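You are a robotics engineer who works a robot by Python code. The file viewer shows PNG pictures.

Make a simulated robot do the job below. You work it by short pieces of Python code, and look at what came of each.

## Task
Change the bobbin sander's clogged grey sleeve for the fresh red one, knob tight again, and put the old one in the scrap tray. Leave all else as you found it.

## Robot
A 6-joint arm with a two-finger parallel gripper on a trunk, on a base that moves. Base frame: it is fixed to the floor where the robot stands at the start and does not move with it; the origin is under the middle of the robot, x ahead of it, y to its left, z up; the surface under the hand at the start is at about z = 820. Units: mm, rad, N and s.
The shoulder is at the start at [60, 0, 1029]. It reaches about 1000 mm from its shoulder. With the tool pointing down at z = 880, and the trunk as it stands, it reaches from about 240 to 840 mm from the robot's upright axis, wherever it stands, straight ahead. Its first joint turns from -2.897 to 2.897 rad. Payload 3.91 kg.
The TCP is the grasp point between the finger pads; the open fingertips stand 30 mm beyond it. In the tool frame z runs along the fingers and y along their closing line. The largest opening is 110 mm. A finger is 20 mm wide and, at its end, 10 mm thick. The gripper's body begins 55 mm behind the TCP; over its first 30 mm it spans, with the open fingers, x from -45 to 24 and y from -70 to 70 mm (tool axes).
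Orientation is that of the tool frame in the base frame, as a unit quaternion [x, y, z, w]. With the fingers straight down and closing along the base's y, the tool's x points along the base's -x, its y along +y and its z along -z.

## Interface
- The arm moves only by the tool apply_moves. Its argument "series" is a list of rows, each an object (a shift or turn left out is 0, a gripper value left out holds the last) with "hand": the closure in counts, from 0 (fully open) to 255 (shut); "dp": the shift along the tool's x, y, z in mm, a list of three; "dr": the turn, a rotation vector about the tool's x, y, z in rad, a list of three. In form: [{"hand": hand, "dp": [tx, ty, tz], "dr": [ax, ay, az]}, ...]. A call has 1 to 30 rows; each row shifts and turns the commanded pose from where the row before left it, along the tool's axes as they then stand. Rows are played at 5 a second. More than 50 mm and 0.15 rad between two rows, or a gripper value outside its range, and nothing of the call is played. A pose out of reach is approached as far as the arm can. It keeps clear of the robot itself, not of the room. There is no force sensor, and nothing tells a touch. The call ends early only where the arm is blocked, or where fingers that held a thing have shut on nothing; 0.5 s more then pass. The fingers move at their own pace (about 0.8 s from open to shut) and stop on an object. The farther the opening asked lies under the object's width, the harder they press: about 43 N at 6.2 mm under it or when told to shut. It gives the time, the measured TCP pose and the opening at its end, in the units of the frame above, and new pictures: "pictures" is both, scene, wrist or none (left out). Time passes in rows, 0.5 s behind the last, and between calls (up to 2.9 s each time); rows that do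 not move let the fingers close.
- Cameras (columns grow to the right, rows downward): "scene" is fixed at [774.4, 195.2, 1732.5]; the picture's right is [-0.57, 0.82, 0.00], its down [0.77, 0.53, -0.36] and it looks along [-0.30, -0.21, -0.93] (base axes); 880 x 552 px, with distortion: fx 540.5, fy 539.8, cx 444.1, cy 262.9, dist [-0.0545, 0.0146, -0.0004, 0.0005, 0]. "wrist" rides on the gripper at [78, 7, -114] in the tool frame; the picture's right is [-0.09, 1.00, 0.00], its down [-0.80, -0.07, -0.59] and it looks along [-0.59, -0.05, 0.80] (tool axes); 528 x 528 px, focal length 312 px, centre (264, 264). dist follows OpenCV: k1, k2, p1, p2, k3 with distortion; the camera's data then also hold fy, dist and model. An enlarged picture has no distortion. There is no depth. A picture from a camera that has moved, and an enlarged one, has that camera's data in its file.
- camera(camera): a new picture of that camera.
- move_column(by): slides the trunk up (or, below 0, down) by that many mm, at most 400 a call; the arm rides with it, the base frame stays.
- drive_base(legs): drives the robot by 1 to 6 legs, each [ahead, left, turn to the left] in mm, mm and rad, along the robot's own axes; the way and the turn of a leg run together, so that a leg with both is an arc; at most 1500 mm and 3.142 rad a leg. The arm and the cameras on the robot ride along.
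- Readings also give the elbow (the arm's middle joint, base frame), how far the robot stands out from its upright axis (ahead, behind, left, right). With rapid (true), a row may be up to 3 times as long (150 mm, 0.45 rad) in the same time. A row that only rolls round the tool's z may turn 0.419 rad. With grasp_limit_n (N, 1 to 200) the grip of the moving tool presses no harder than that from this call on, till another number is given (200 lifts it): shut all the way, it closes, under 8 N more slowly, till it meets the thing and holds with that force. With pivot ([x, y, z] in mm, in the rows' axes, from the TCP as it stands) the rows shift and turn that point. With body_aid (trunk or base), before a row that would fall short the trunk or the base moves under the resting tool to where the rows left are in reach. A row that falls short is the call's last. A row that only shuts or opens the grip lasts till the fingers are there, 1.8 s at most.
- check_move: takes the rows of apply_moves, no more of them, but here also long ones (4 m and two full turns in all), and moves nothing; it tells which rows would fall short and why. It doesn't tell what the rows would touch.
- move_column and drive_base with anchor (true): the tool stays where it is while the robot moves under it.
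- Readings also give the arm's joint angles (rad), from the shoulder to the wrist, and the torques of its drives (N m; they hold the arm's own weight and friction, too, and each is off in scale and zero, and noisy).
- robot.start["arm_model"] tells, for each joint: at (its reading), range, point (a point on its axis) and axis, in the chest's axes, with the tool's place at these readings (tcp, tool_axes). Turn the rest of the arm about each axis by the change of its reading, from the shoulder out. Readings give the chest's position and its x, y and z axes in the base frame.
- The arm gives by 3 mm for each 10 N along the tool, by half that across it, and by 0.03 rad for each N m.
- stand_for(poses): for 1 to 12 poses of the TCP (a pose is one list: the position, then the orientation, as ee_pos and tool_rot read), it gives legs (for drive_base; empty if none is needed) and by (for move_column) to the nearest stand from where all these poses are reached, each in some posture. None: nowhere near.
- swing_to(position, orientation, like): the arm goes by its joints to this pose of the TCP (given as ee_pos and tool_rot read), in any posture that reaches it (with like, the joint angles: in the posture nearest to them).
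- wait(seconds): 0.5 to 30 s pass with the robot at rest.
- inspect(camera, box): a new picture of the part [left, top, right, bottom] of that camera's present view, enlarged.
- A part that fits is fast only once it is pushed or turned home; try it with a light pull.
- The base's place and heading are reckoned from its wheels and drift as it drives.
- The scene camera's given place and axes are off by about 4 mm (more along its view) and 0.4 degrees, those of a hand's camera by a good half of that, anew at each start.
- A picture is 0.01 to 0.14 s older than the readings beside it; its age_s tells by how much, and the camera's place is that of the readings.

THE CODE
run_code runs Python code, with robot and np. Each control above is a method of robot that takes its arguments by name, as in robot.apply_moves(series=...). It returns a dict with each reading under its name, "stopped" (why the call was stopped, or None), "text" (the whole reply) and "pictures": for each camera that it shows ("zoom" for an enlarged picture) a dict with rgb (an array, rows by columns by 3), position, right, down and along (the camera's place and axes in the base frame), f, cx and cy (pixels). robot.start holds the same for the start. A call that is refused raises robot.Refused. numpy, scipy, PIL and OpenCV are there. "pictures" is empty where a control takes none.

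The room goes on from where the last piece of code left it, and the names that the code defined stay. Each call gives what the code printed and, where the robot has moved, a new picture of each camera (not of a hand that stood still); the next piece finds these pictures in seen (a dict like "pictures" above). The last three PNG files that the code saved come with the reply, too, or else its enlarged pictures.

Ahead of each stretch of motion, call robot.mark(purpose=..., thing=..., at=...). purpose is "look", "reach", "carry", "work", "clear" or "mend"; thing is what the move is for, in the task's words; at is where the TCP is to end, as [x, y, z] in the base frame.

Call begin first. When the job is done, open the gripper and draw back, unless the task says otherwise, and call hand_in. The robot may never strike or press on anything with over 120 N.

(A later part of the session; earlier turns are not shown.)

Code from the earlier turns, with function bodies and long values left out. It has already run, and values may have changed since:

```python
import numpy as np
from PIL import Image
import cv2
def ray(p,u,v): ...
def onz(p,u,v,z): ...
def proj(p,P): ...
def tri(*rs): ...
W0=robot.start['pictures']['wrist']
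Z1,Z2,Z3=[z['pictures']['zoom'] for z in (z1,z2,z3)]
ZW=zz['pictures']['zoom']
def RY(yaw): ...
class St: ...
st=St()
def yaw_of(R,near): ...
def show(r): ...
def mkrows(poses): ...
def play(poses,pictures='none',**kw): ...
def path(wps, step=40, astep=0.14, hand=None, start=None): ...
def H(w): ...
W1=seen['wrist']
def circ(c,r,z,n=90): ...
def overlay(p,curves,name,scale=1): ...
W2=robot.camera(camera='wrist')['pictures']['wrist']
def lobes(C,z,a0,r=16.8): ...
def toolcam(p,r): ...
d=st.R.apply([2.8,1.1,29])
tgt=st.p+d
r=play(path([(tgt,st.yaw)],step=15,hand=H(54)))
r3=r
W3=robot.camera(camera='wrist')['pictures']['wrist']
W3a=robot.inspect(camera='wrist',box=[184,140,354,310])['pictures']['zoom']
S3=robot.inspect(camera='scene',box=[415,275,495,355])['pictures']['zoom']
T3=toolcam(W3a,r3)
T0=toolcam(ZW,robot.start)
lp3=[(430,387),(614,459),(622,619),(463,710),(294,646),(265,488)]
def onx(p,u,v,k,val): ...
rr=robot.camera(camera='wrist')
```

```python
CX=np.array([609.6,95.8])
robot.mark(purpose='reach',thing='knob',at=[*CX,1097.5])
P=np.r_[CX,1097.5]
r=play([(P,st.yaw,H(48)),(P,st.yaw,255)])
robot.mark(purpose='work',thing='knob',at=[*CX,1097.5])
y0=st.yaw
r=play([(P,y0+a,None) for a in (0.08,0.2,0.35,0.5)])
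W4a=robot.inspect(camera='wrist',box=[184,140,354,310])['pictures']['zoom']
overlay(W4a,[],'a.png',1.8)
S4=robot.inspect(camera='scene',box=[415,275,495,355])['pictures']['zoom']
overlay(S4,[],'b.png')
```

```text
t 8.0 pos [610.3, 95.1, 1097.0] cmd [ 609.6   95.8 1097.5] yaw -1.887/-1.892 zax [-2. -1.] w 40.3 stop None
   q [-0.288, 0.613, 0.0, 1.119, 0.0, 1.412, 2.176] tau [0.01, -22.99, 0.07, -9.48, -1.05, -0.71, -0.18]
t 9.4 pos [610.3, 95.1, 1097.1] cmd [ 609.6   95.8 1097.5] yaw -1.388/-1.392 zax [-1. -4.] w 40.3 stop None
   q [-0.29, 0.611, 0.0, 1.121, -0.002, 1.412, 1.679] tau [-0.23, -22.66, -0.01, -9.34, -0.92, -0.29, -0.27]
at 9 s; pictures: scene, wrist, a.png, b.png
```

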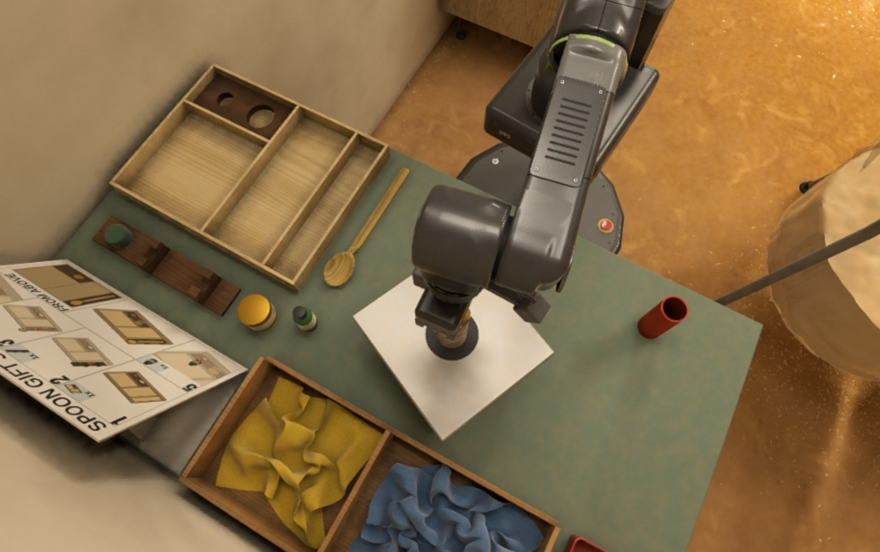

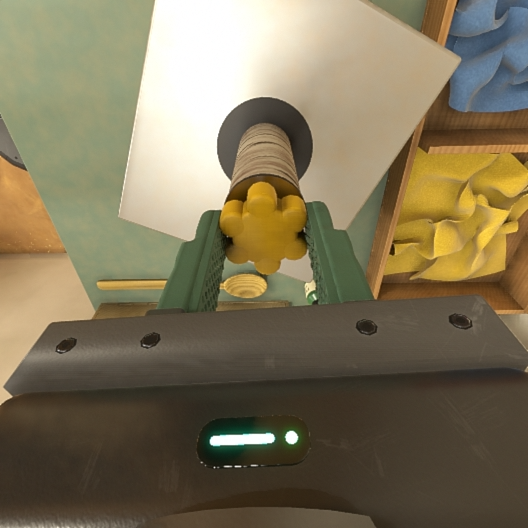

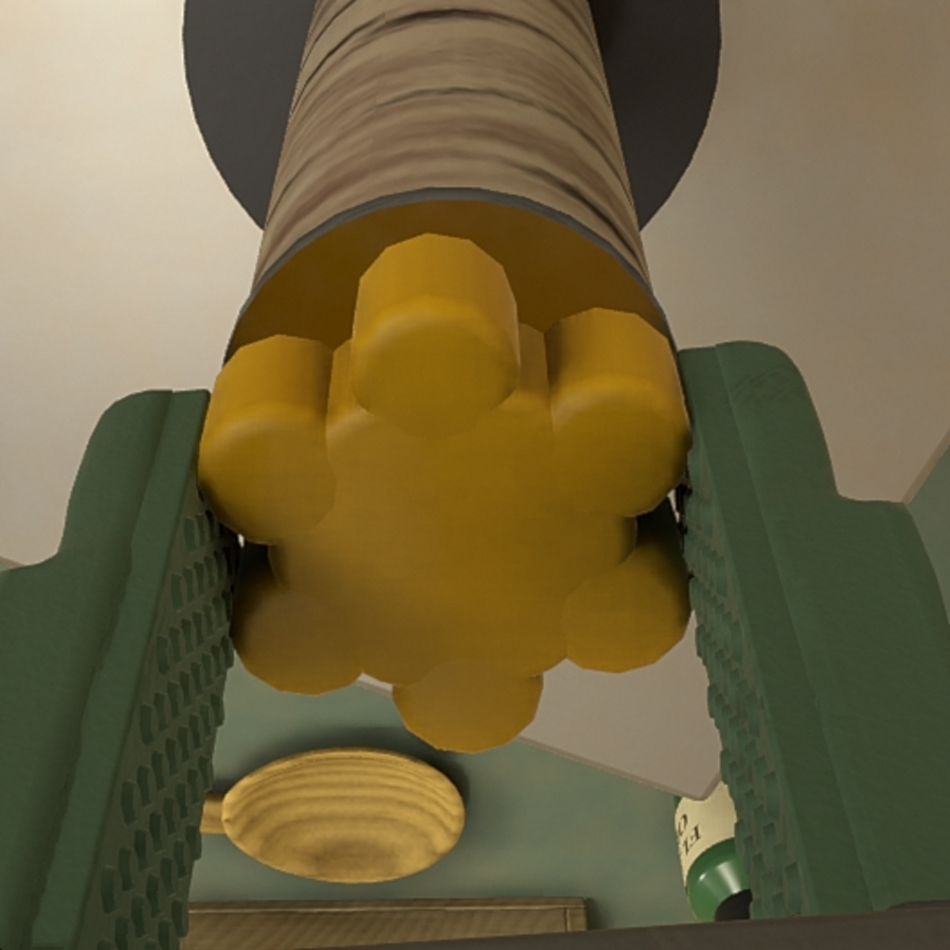

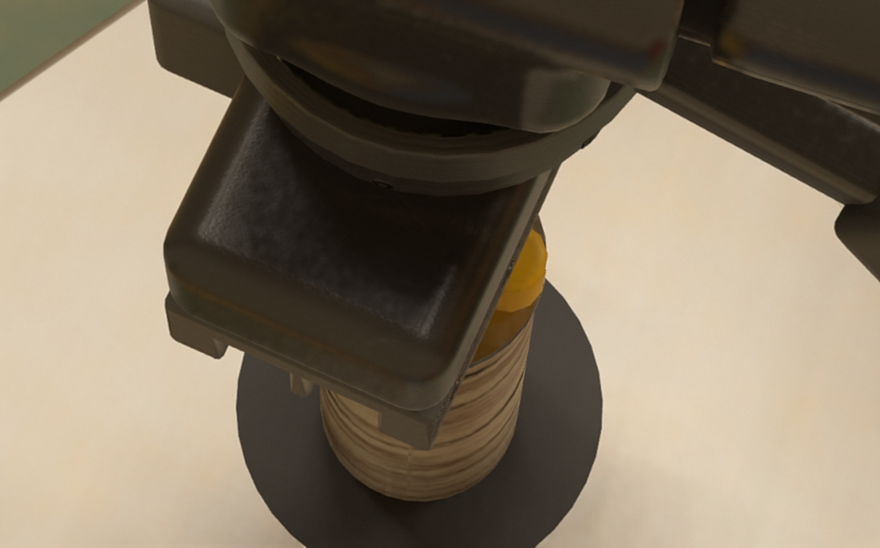

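```python
robot.mark(purpose='work',thing='knob',at=[*CX,1100])
try:
    r=play(path([(np.r_[CX,1100.0],2.0)],astep=0.38))
except robot.Refused as e:
    print('refused',e)
W5=robot.camera(camera='wrist')['pictures']['wrist']
W5a=robot.inspect(camera='wrist',box=[184,140,354,310])['pictures']['zoom']
overlay(W5a,[],'a.png',1.8)
S5=robot.inspect(camera='scene',box=[415,275,495,355])['pictures']['zoom']
overlay(S5,[],'b.png')
```

```text
t 11.7 pos [610.5, 96.5, 1097.1] cmd [ 609.6   95.8 1100. ] yaw 2.001/2.000 zax [-1.  3.] w 40.3 stop None
   q [-0.288, 0.609, 0.0, 1.121, 0.002, 1.41, -1.714] tau [-0.43, -25.94, -0.07, -11.88, -1.63, -0.67, -0.22]
at 12 s; pictures: scene, wrist, a.png, b.png
```

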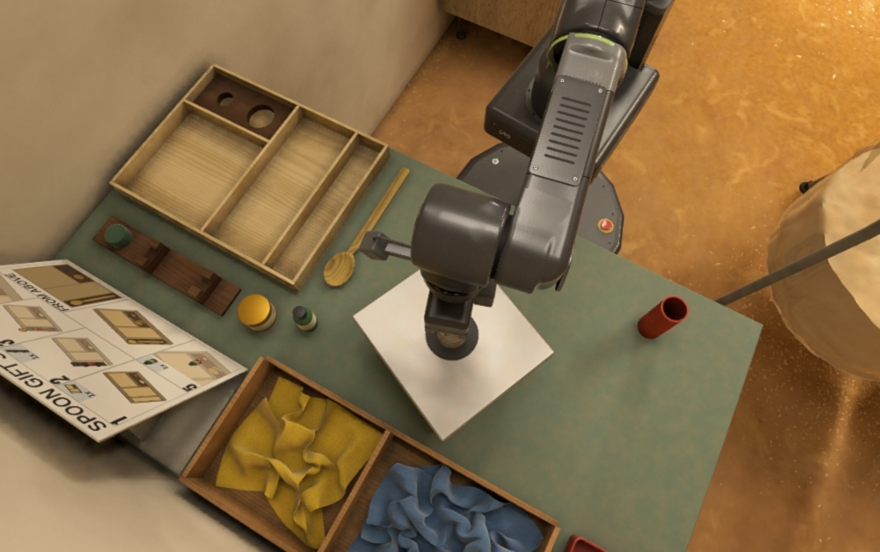

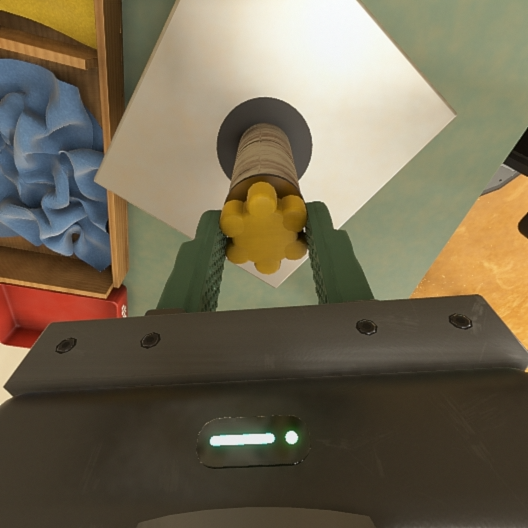

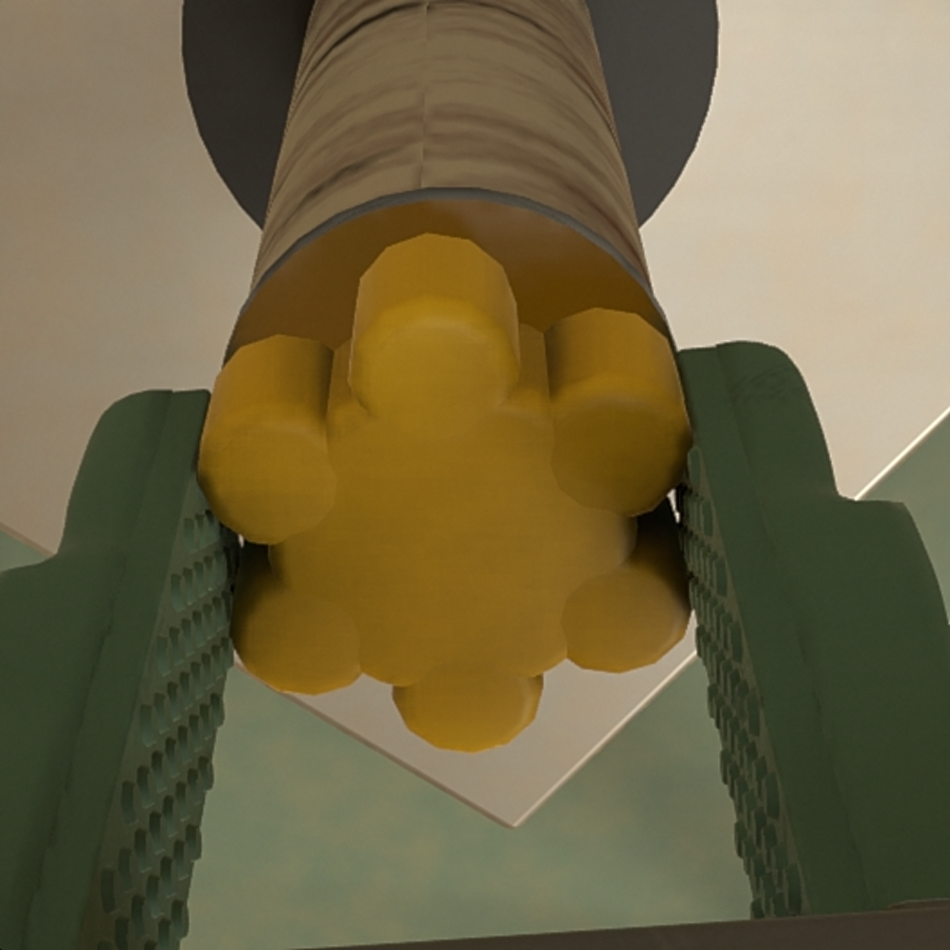

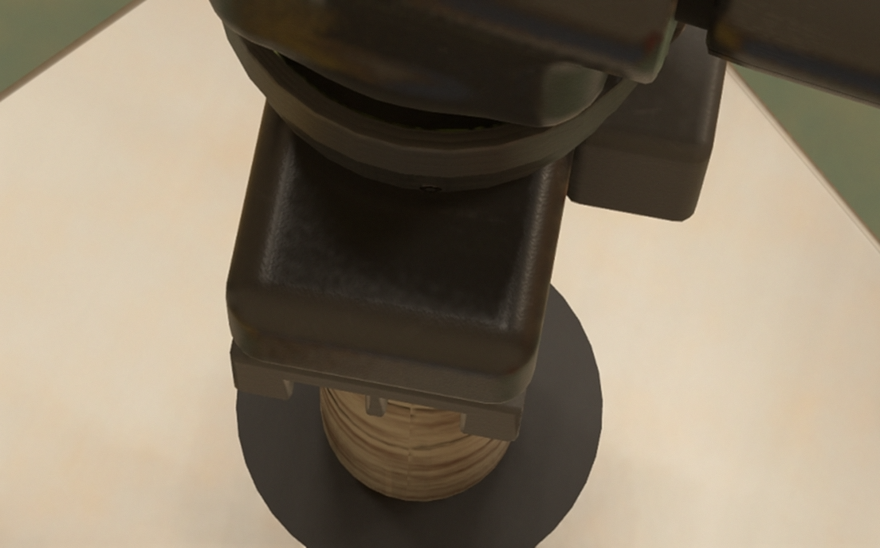

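```python
W5t=robot.inspect(camera='wrist',box=[0,235,150,385])['pictures']['zoom']
overlay(W5t,[],'c.png',1.5)
robot.mark(purpose='work',thing='knob',at=[*CX,1100])
r=play(path([(np.r_[CX,1100.2],3.2)],astep=0.38))
W6=robot.camera(camera='wrist')['pictures']['wrist']
W6a=robot.inspect(camera='wrist',box=[184,140,354,310])['pictures']['zoom']
overlay(W6a,[],'a.png',1.8)
```

```text
t 13.0 pos [610.6, 96.5, 1097.4] cmd [ 609.6   95.8 1100.2] yaw 3.204/3.200 zax [-4. -0.] w 40.3 stop None
   q [-0.288, 0.609, 0.0, 1.119, 0.002, 1.414, -2.916] tau [-0.14, -26.71, 0.09, -11.82, -1.48, -0.74, -0.2]
at 13 s; pictures: scene, wrist, c.png, a.png
```

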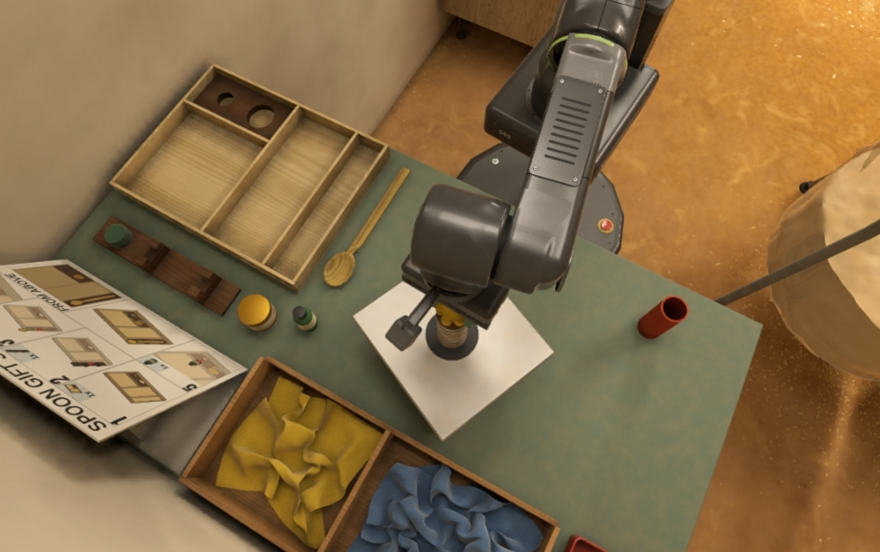

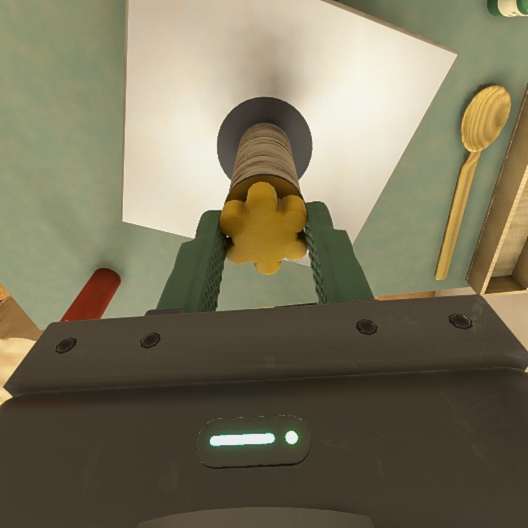

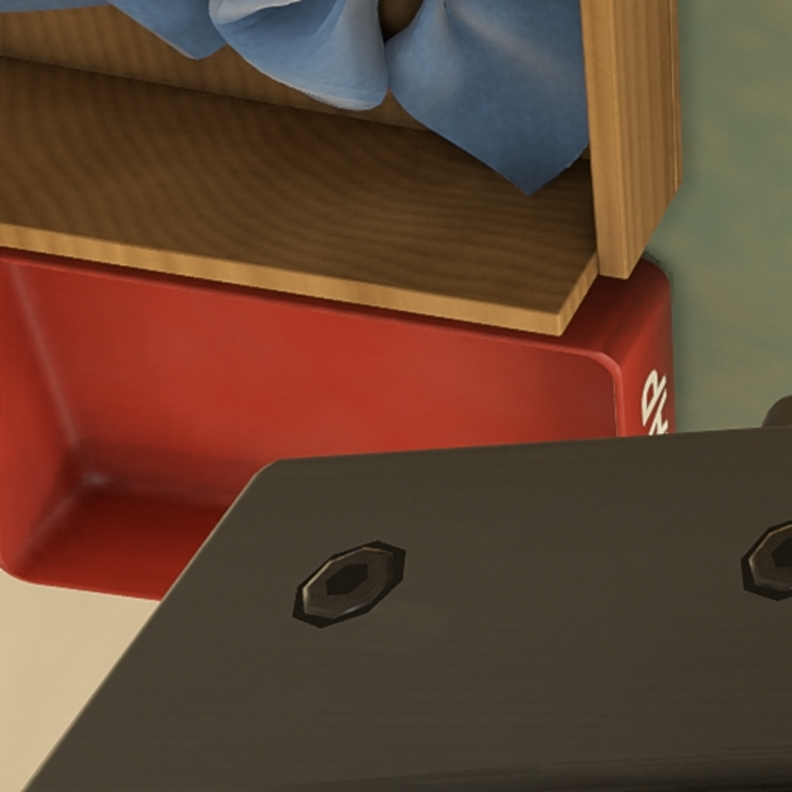

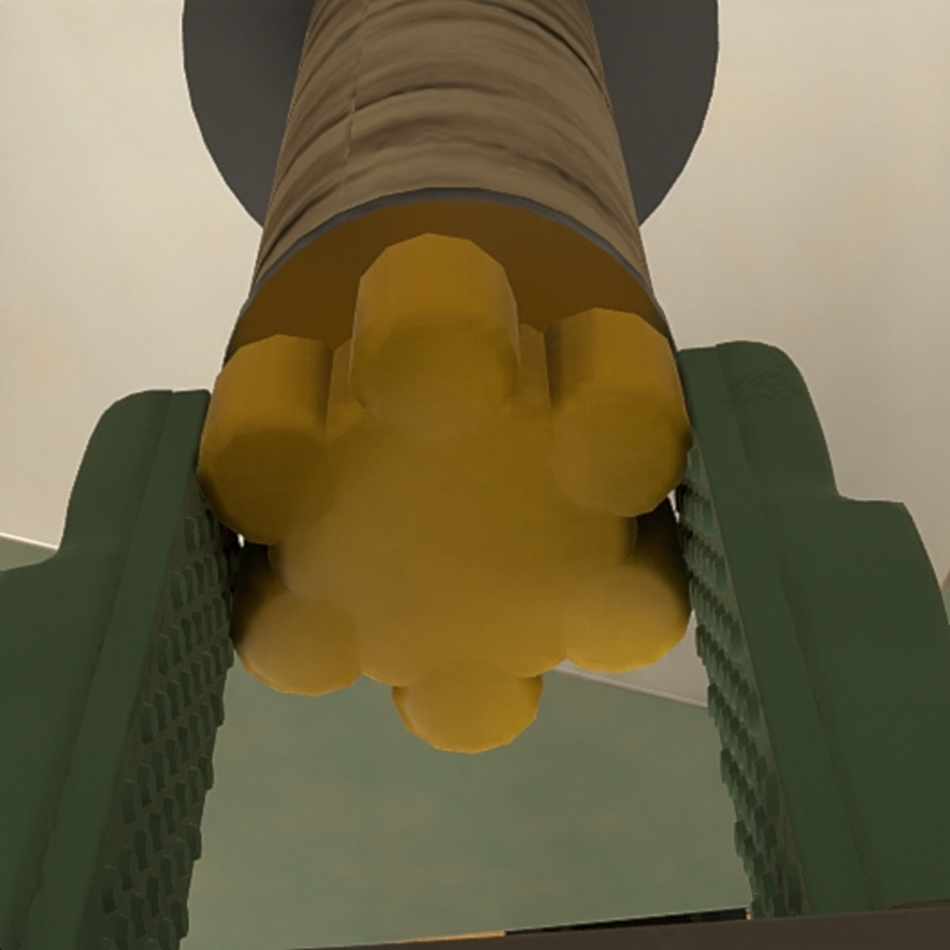

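```python
turned=3.2+1.892
CX=np.array([610.0,95.8])
def regrip(z,yaw):
    P=np.r_[CX,z]
    ps=[(P,st.yaw,H(56)),(P,st.yaw,H(56))]
    ps+=path([(P,yaw)],astep=0.41,start=(P,st.yaw))
    ps+=[(P,yaw,None),(P,yaw,255)]
    return ps
robot.mark(purpose='work',thing='knob',at=[*CX,1101.4])
r=play(regrip(1098.3,3.2-5*np.pi/3))
r=play(path([(np.r_[CX,1100.2],-1.0),(np.r_[CX,1101.2],3.2)],astep=0.41))
turned+=5*np.pi/3
W7a=robot.inspect(camera='wrist',box=[184,140,354,310])['pictures']['zoom']
overlay(W7a,[],'a.png',1.8)
S7=robot.inspect(camera='scene',box=[415,275,495,355])['pictures']['zoom']
overlay(S7,[],'b.png')
```

```text
t 17.7 pos [610.7, 95.9, 1098.8] cmd [ 610.    95.8 1098.3] yaw -2.036/-2.036 zax [-1. -3.] w 40.3 stop None
   q [-0.29, 0.609, 0.0, 1.121, -0.002, 1.41, 2.325] tau [0.16, -22.92, -0.1, -8.45, -1.18, 0.42, -0.2]
t 20.9 pos [609.0, 94.9, 1098.0] cmd [ 610.    95.8 1101.2] yaw 3.200/3.200 zax [ 0. -2.] w 40.3 stop None
   q [-0.29, 0.607, 0.0, 1.117, -0.002, 1.414, -2.909] tau [-1.77, -26.56, 0.03, -11.31, -0.97, -0.12, -0.19]
at 21 s; pictures: scene, wrist, a.png, b.png
```

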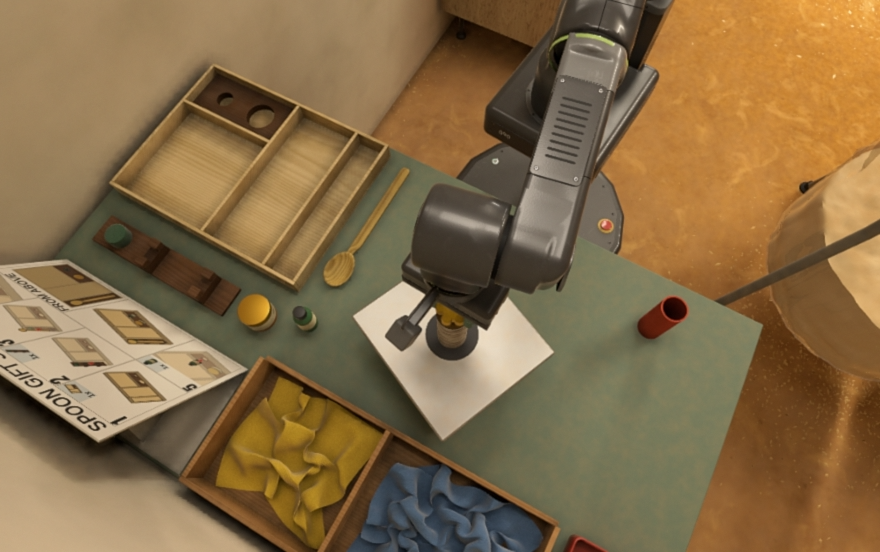

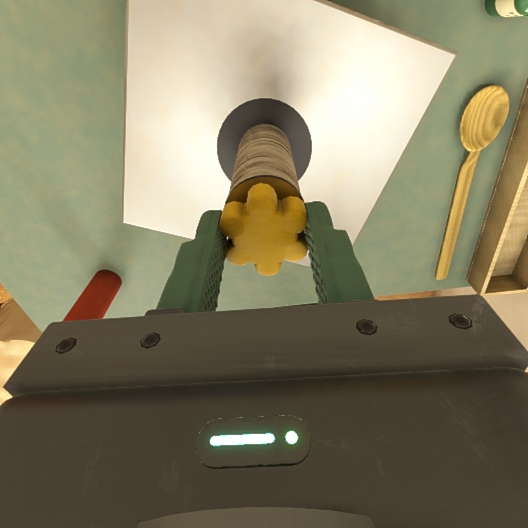

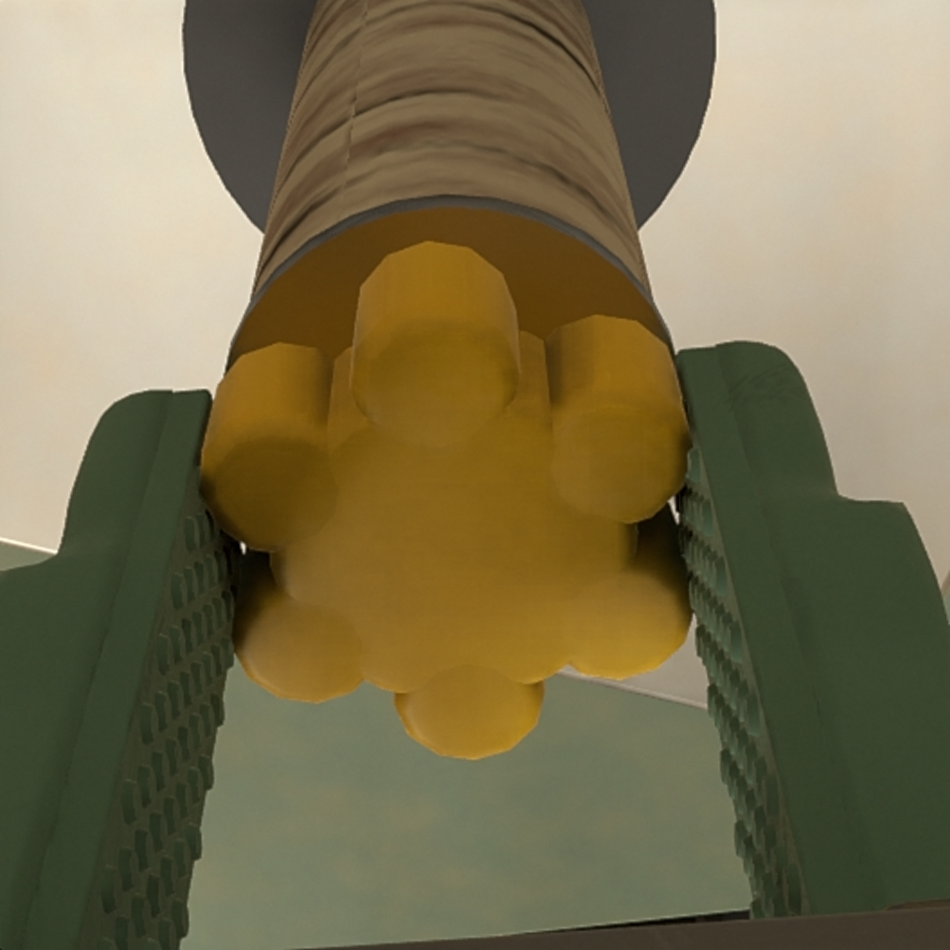

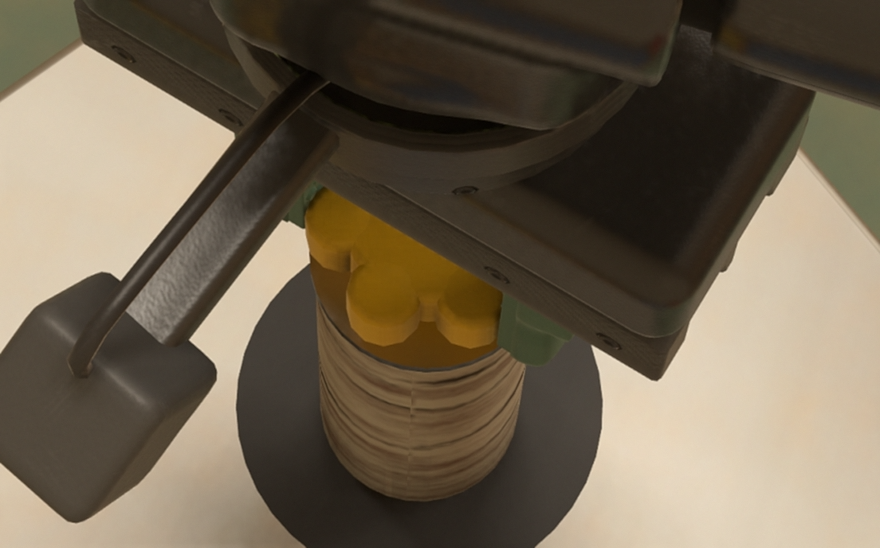

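```python
def crop(p,box,s): 
    x0,y0,x1,y1=box; return cv2.resize(p['rgb'][y0:y1,x0:x1],None,fx=s,fy=s,interpolation=cv2.INTER_CUBIC)
Image.fromarray(np.hstack([crop(S3,(370,330,470,430),5),crop(S7,(370,330,470,430),5)])).save('a.png')
Image.fromarray(np.hstack([crop(W6a,(180,0,320,150),4),crop(W7a,(180,0,320,150),4)])).save('b.png')
for p in(S3,S7): print(p['cx'],p['cy'],p['f'],p['rgb'][362:382,418:426].mean((1,2)).round())
print(proj(S3,[630,108,1062]),proj(S3,[630,108,1063]))
```

```text
365.5 -82.6 3689.5 [49. 49. 49. 49. 49. 48. 49. 49. 49. 49. 47. 45. 64. 87. 87. 85. 84. 85.
 80. 67.]
365.5 -82.6 3689.5 [51. 51. 51. 50. 51. 52. 54. 52. 45. 55. 83. 94. 89. 86. 85. 84. 84. 85.
 81. 68.]
[421.992 385.475] [422.069 384.153]
at 21 s; pictures: a.png, b.png
```

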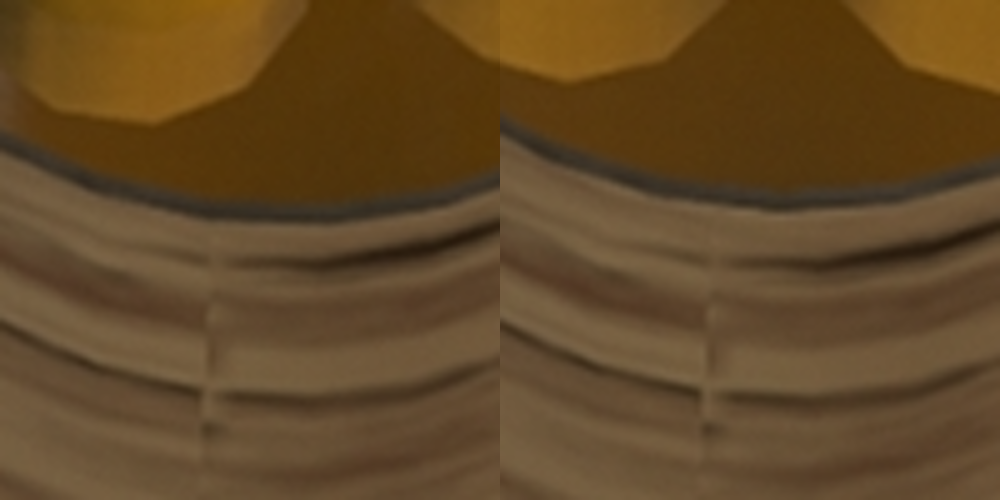

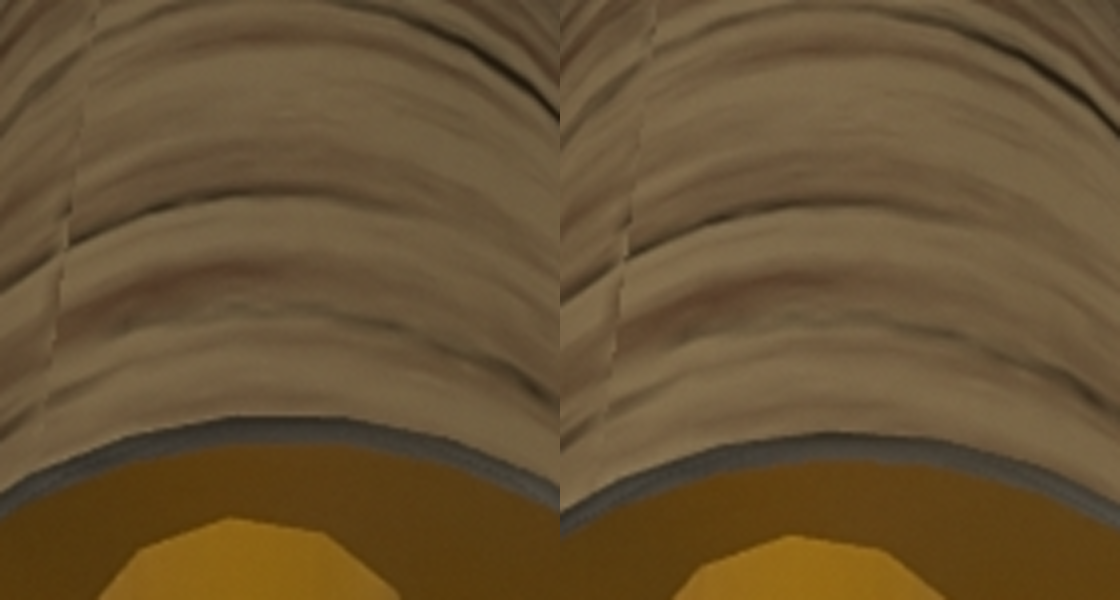

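```python
CX=np.array([609.8,95.9])
robot.mark(purpose='work',thing='knob',at=[*CX,1102.2])
r=play(regrip(1099.0,3.2-5*np.pi/3))
r=play(path([(np.r_[CX,1101.2],-1.0),(np.r_[CX,1102.2],3.2)],astep=0.41))
turned+=5*np.pi/3
W8a=robot.inspect(camera='wrist',box=[184,140,354,310])['pictures']['zoom']
overlay(W8a,[],'a.png',1.8)
S8=robot.inspect(camera='scene',box=[415,275,495,355])['pictures']['zoom']
overlay(S8,[],'b.png')
print(S8['rgb'][356:382,418:426].mean((1,2)).round())
```

```text
t 25.5 pos [610.2, 94.8, 1099.3] cmd [ 609.8   95.9 1099. ] yaw -2.034/-2.036 zax [-1.  2.] w 40.3 stop None
   q [-0.288, 0.609, 0.0, 1.117, 0.003, 1.414, 2.323] tau [-0.07, -21.18, -0.03, -8.74, -0.82, -0.25, -0.21]
t 28.9 pos [610.8, 96.0, 1100.1] cmd [ 609.8   95.9 1102.2] yaw 3.200/3.200 zax [2. 0.] w 40.3 stop None
   q [-0.288, 0.607, 0.0, 1.117, 0.002, 1.414, -2.913] tau [-0.12, -24.64, 0.11, -11.19, -1.4, -0.47, -0.23]
[50. 50. 50. 50. 51. 51. 50. 50. 50. 51. 53. 54. 52. 48. 66. 91. 94. 90.
 89. 86. 85. 84. 85. 84. 81. 68.]
at 29 s; pictures: scene, wrist, a.png, b.png
```

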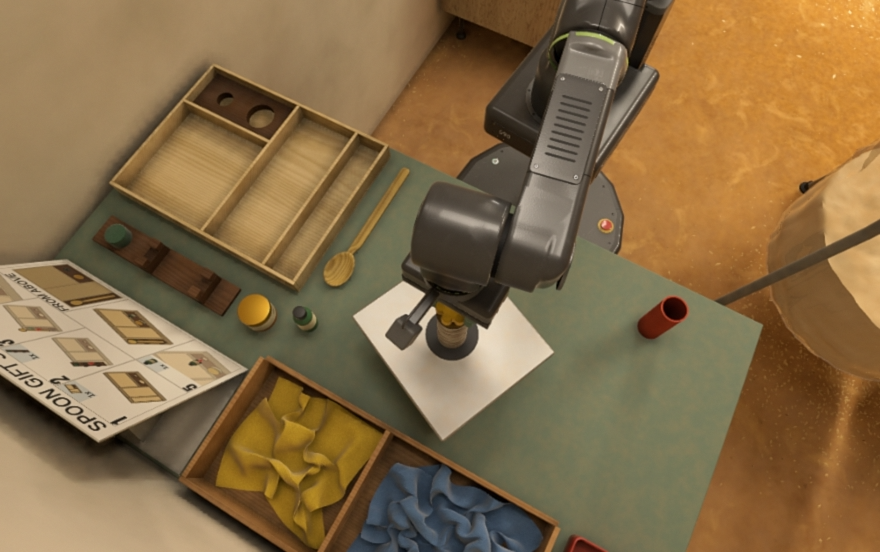

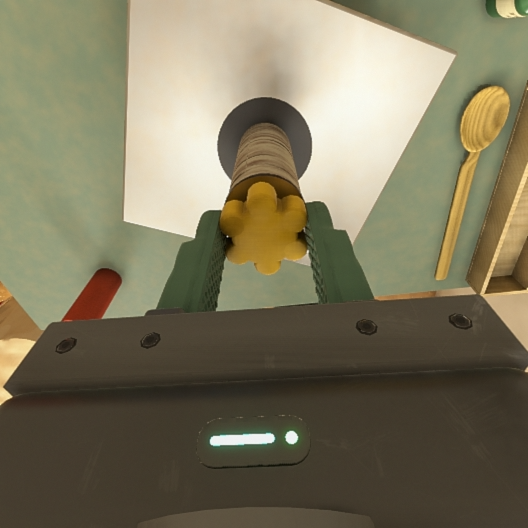

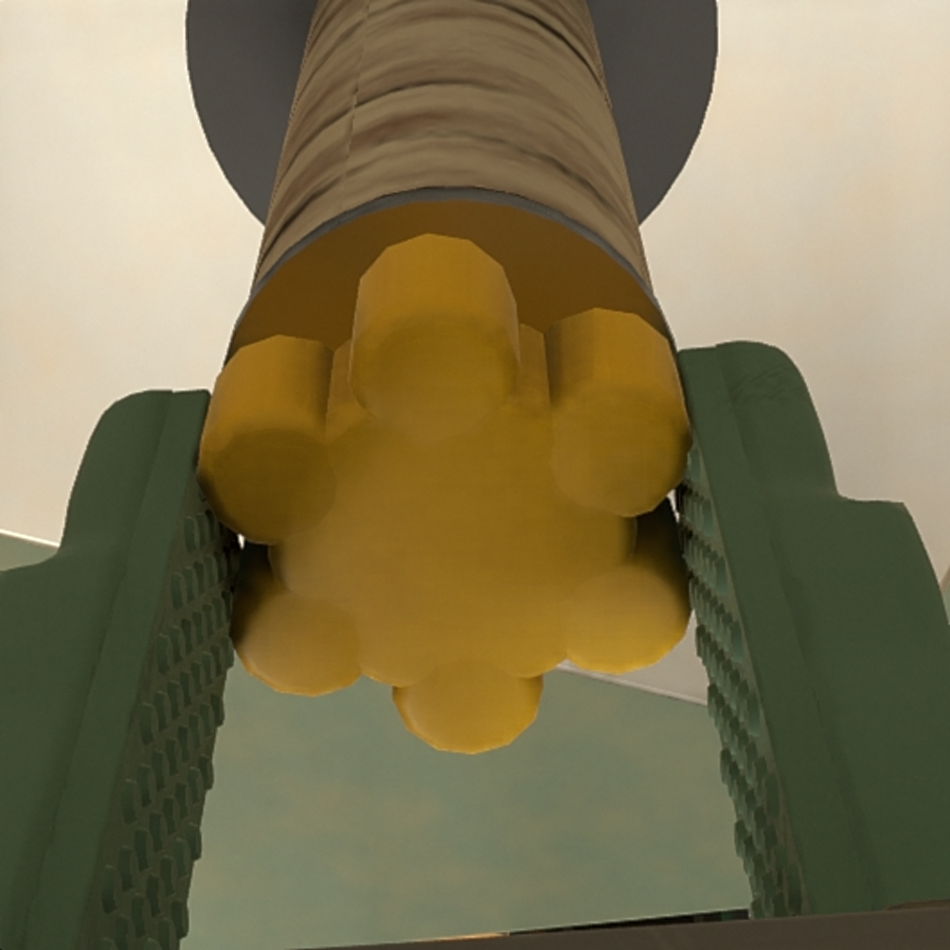

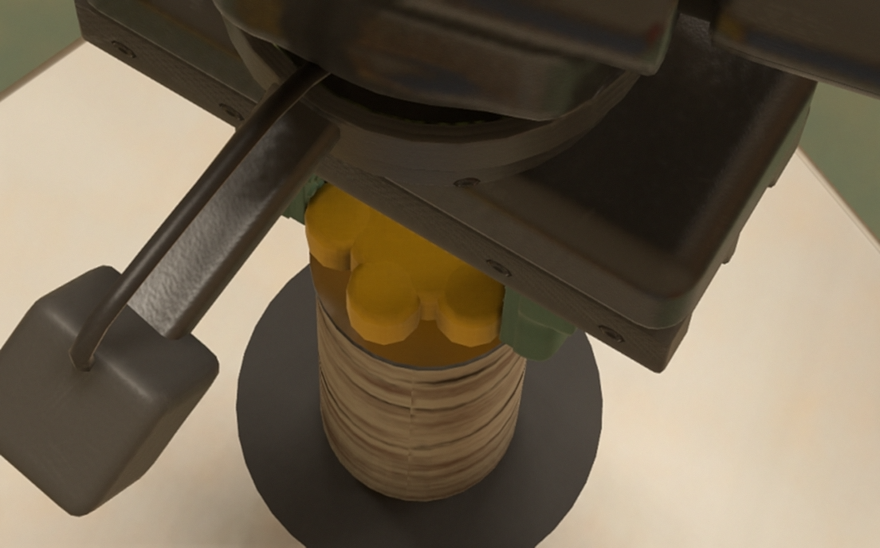

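```python
robot.mark(purpose='work',thing='knob',at=[*CX,1103.4])
r=play(regrip(1100.1,3.2-5*np.pi/3))
r=play(path([(np.r_[CX,1102.3],-1.0),(np.r_[CX,1103.4],3.2)],astep=0.41))
turned+=5*np.pi/3
W9a=robot.inspect(camera='wrist',box=[184,140,354,310])['pictures']['zoom']
overlay(W9a,[],'a.png',1.8)
S9=robot.inspect(camera='scene',box=[415,275,495,355])['pictures']['zoom']
overlay(S9,[],'b.png')
print(S9['rgb'][356:382,418:426].mean((1,2)).round())
```

```text
t 34.1 pos [610.8, 96.0, 1100.1] cmd [ 609.8   95.9 1100.1] yaw -2.034/-2.036 zax [-3.  1.] w 40.3 stop None
   q [-0.288, 0.609, 0.0, 1.114, -0.002, 1.419, 2.325] tau [-0.12, -21.3, 0.07, -8.29, -0.87, -0.33, -0.21]
t 37.5 pos [610.6, 95.0, 1101.4] cmd [ 609.8   95.9 1103.4] yaw 3.202/3.200 zax [-4.  2.] w 40.3 stop None
   q [-0.288, 0.607, 0.0, 1.112, 0.002, 1.422, -2.913] tau [-0.29, -26.77, 0.05, -12.14, -1.45, -0.84, -0.24]
[51. 51. 51. 50. 51. 51. 51. 52. 54. 56. 55. 52. 56. 75. 90. 93. 92. 91.
 88. 86. 86. 84. 85. 85. 81. 68.]
at 37 s; pictures: scene, wrist, a.png, b.png
```

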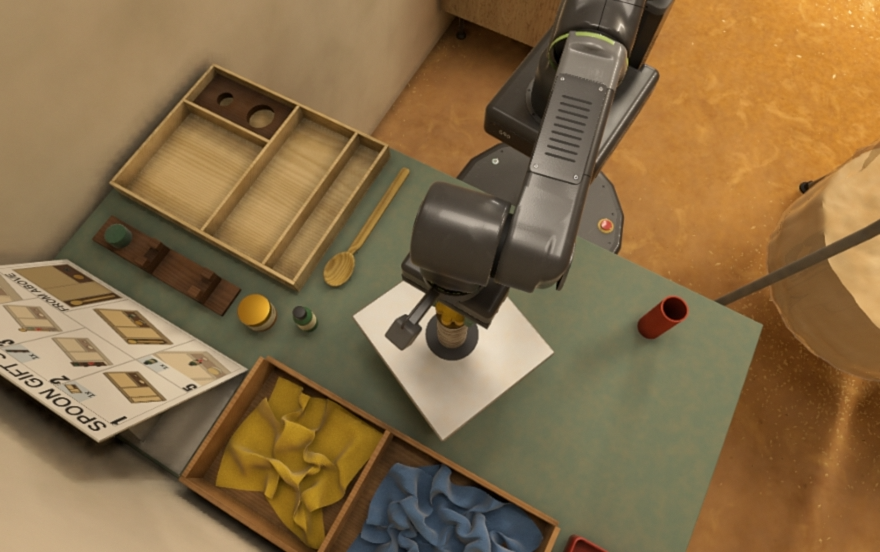

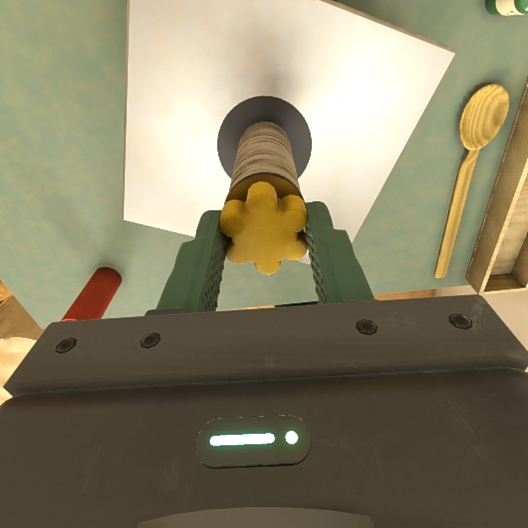

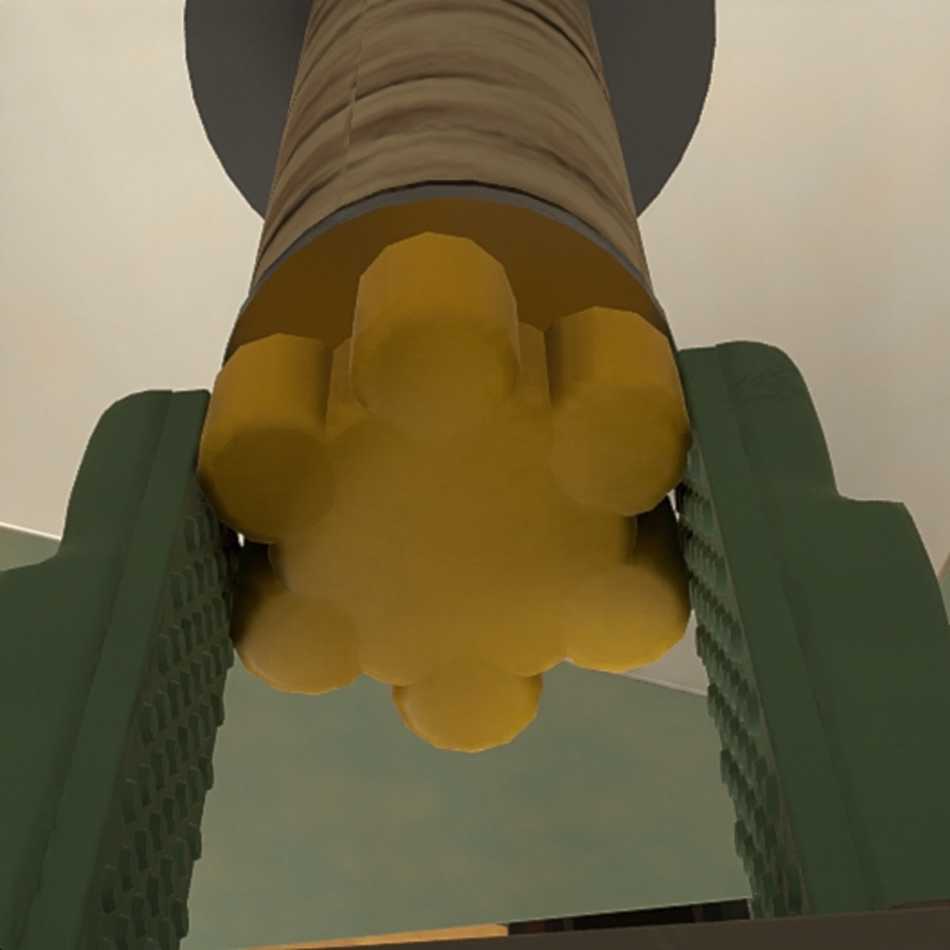

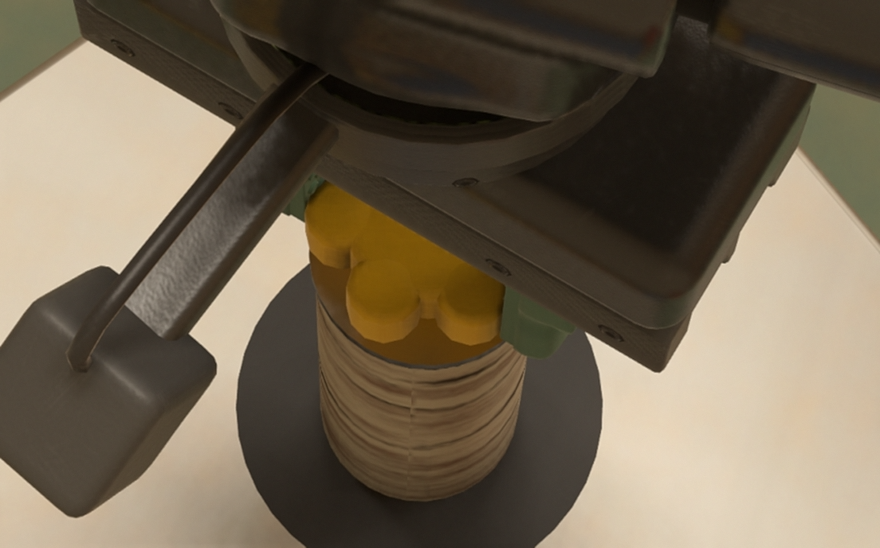

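```python
robot.mark(purpose='work',thing='knob',at=[*CX,1104.6])
r=play(regrip(1101.2,3.2-5*np.pi/3))
r=play(path([(np.r_[CX,1103.5],-1.0),(np.r_[CX,1104.6],3.2)],astep=0.41))
turned+=5*np.pi/3
W10a=robot.inspect(camera='wrist',box=[184,140,354,310])['pictures']['zoom']
overlay(W10a,[],'a.png',1.8)
S10=robot.inspect(camera='scene',box=[415,275,495,355])['pictures']['zoom']
overlay(S10,[],'b.png')
print(S10['rgb'][356:382,418:426].mean((1,2)).round())
```

```text
t 42.1 pos [610.7, 95.2, 1100.9] cmd [ 609.8   95.9 1101.2] yaw -2.039/-2.036 zax [-1. -3.] w 40.3 stop None
   q [-0.288, 0.609, 0.0, 1.114, 0.0, 1.419, 2.325] tau [-0.13, -22.46, 0.05, -9.78, -1.09, -0.27, -0.26]
t 45.6 pos [609.6, 96.6, 1105.5] cmd [ 609.8   95.9 1104.6] yaw 3.202/3.200 zax [ 2. -4.] w 40.3 stop None
   q [-0.291, 0.604, 0.0, 1.11, -0.003, 1.426, -2.911] tau [-0.13, -22.47, 0.02, -9.35, -0.91, -0.08, -0.17]
[51. 53. 55. 58. 60. 62. 57. 46. 42. 43. 44. 44. 47. 67. 89. 94. 93. 91.
 88. 86. 86. 85. 85. 86. 81. 69.]
at 46 s; pictures: scene, wrist, a.png, b.png
```

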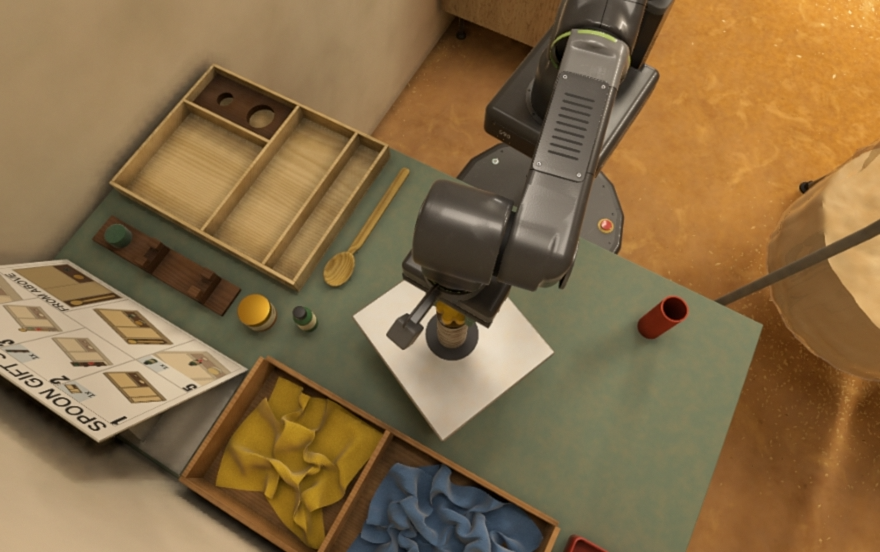

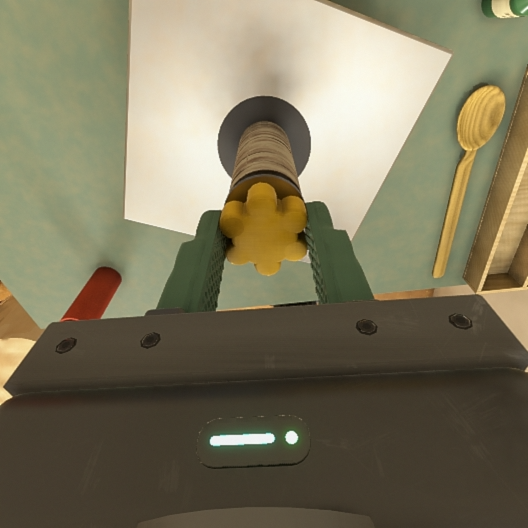

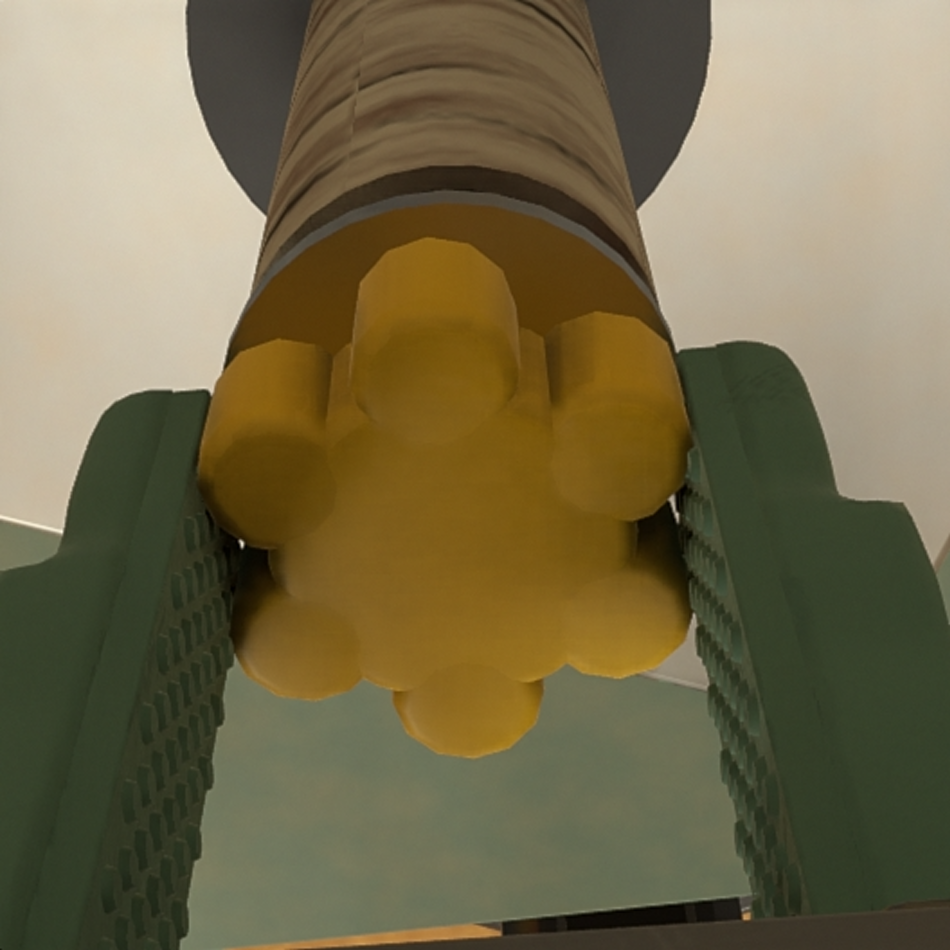

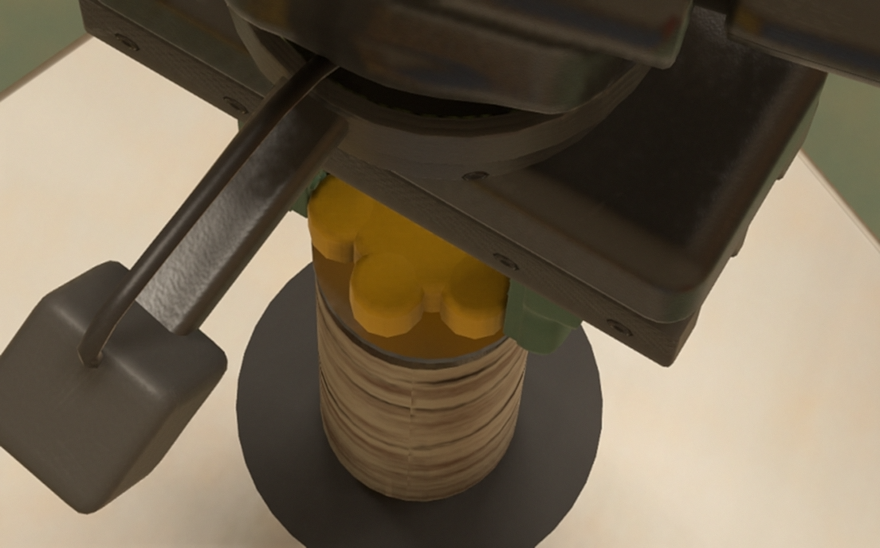

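```python
print(turned/2/np.pi)
robot.mark(purpose='carry',thing='knob',at=[*CX,1150])
r=play([(np.r_[CX,z],3.2,None) for z in (1108,1116,1128,1142,1150)])
W11=robot.camera(camera='wrist')['pictures']['wrist']
W11a=robot.inspect(camera='wrist',box=[184,70,354,240])['pictures']['zoom']
overlay(W11a,[],'a.png',1.8)
S11=robot.inspect(camera='scene',box=[415,275,495,355])['pictures']['zoom']
overlay(S11,[],'b.png')
print('tray corner',tri(ray(Z3,322,461),ray(W5t,612/1.5,357/1.5)))
print('crate corner',tri(ray(Z3,227,411),ray(W5t,561/1.5,334/1.5)))
```

```text
4.143750303557265
t 47.0 pos [610.0, 95.2, 1149.9] cmd [ 609.8   95.9 1150. ] yaw 3.200/3.200 zax [ 2. -4.] w 40.3 stop None
   q [-0.29, 0.578, 0.0, 1.023, -0.003, 1.539, -2.911] tau [0.04, -21.9, 0.0, -9.62, -0.89, -0.02, -0.21]
tray corner (array([738.777, 407.939, 865.207]), [np.float64(0.016406389097012062), np.float64(0.016406389097100203)])
crate corner (array([744.071, 374.378, 891.721]), [np.float64(0.18720874275398816), np.float64(0.1872087427537553)])
at 47 s; pictures: scene, wrist, a.png, b.png
```

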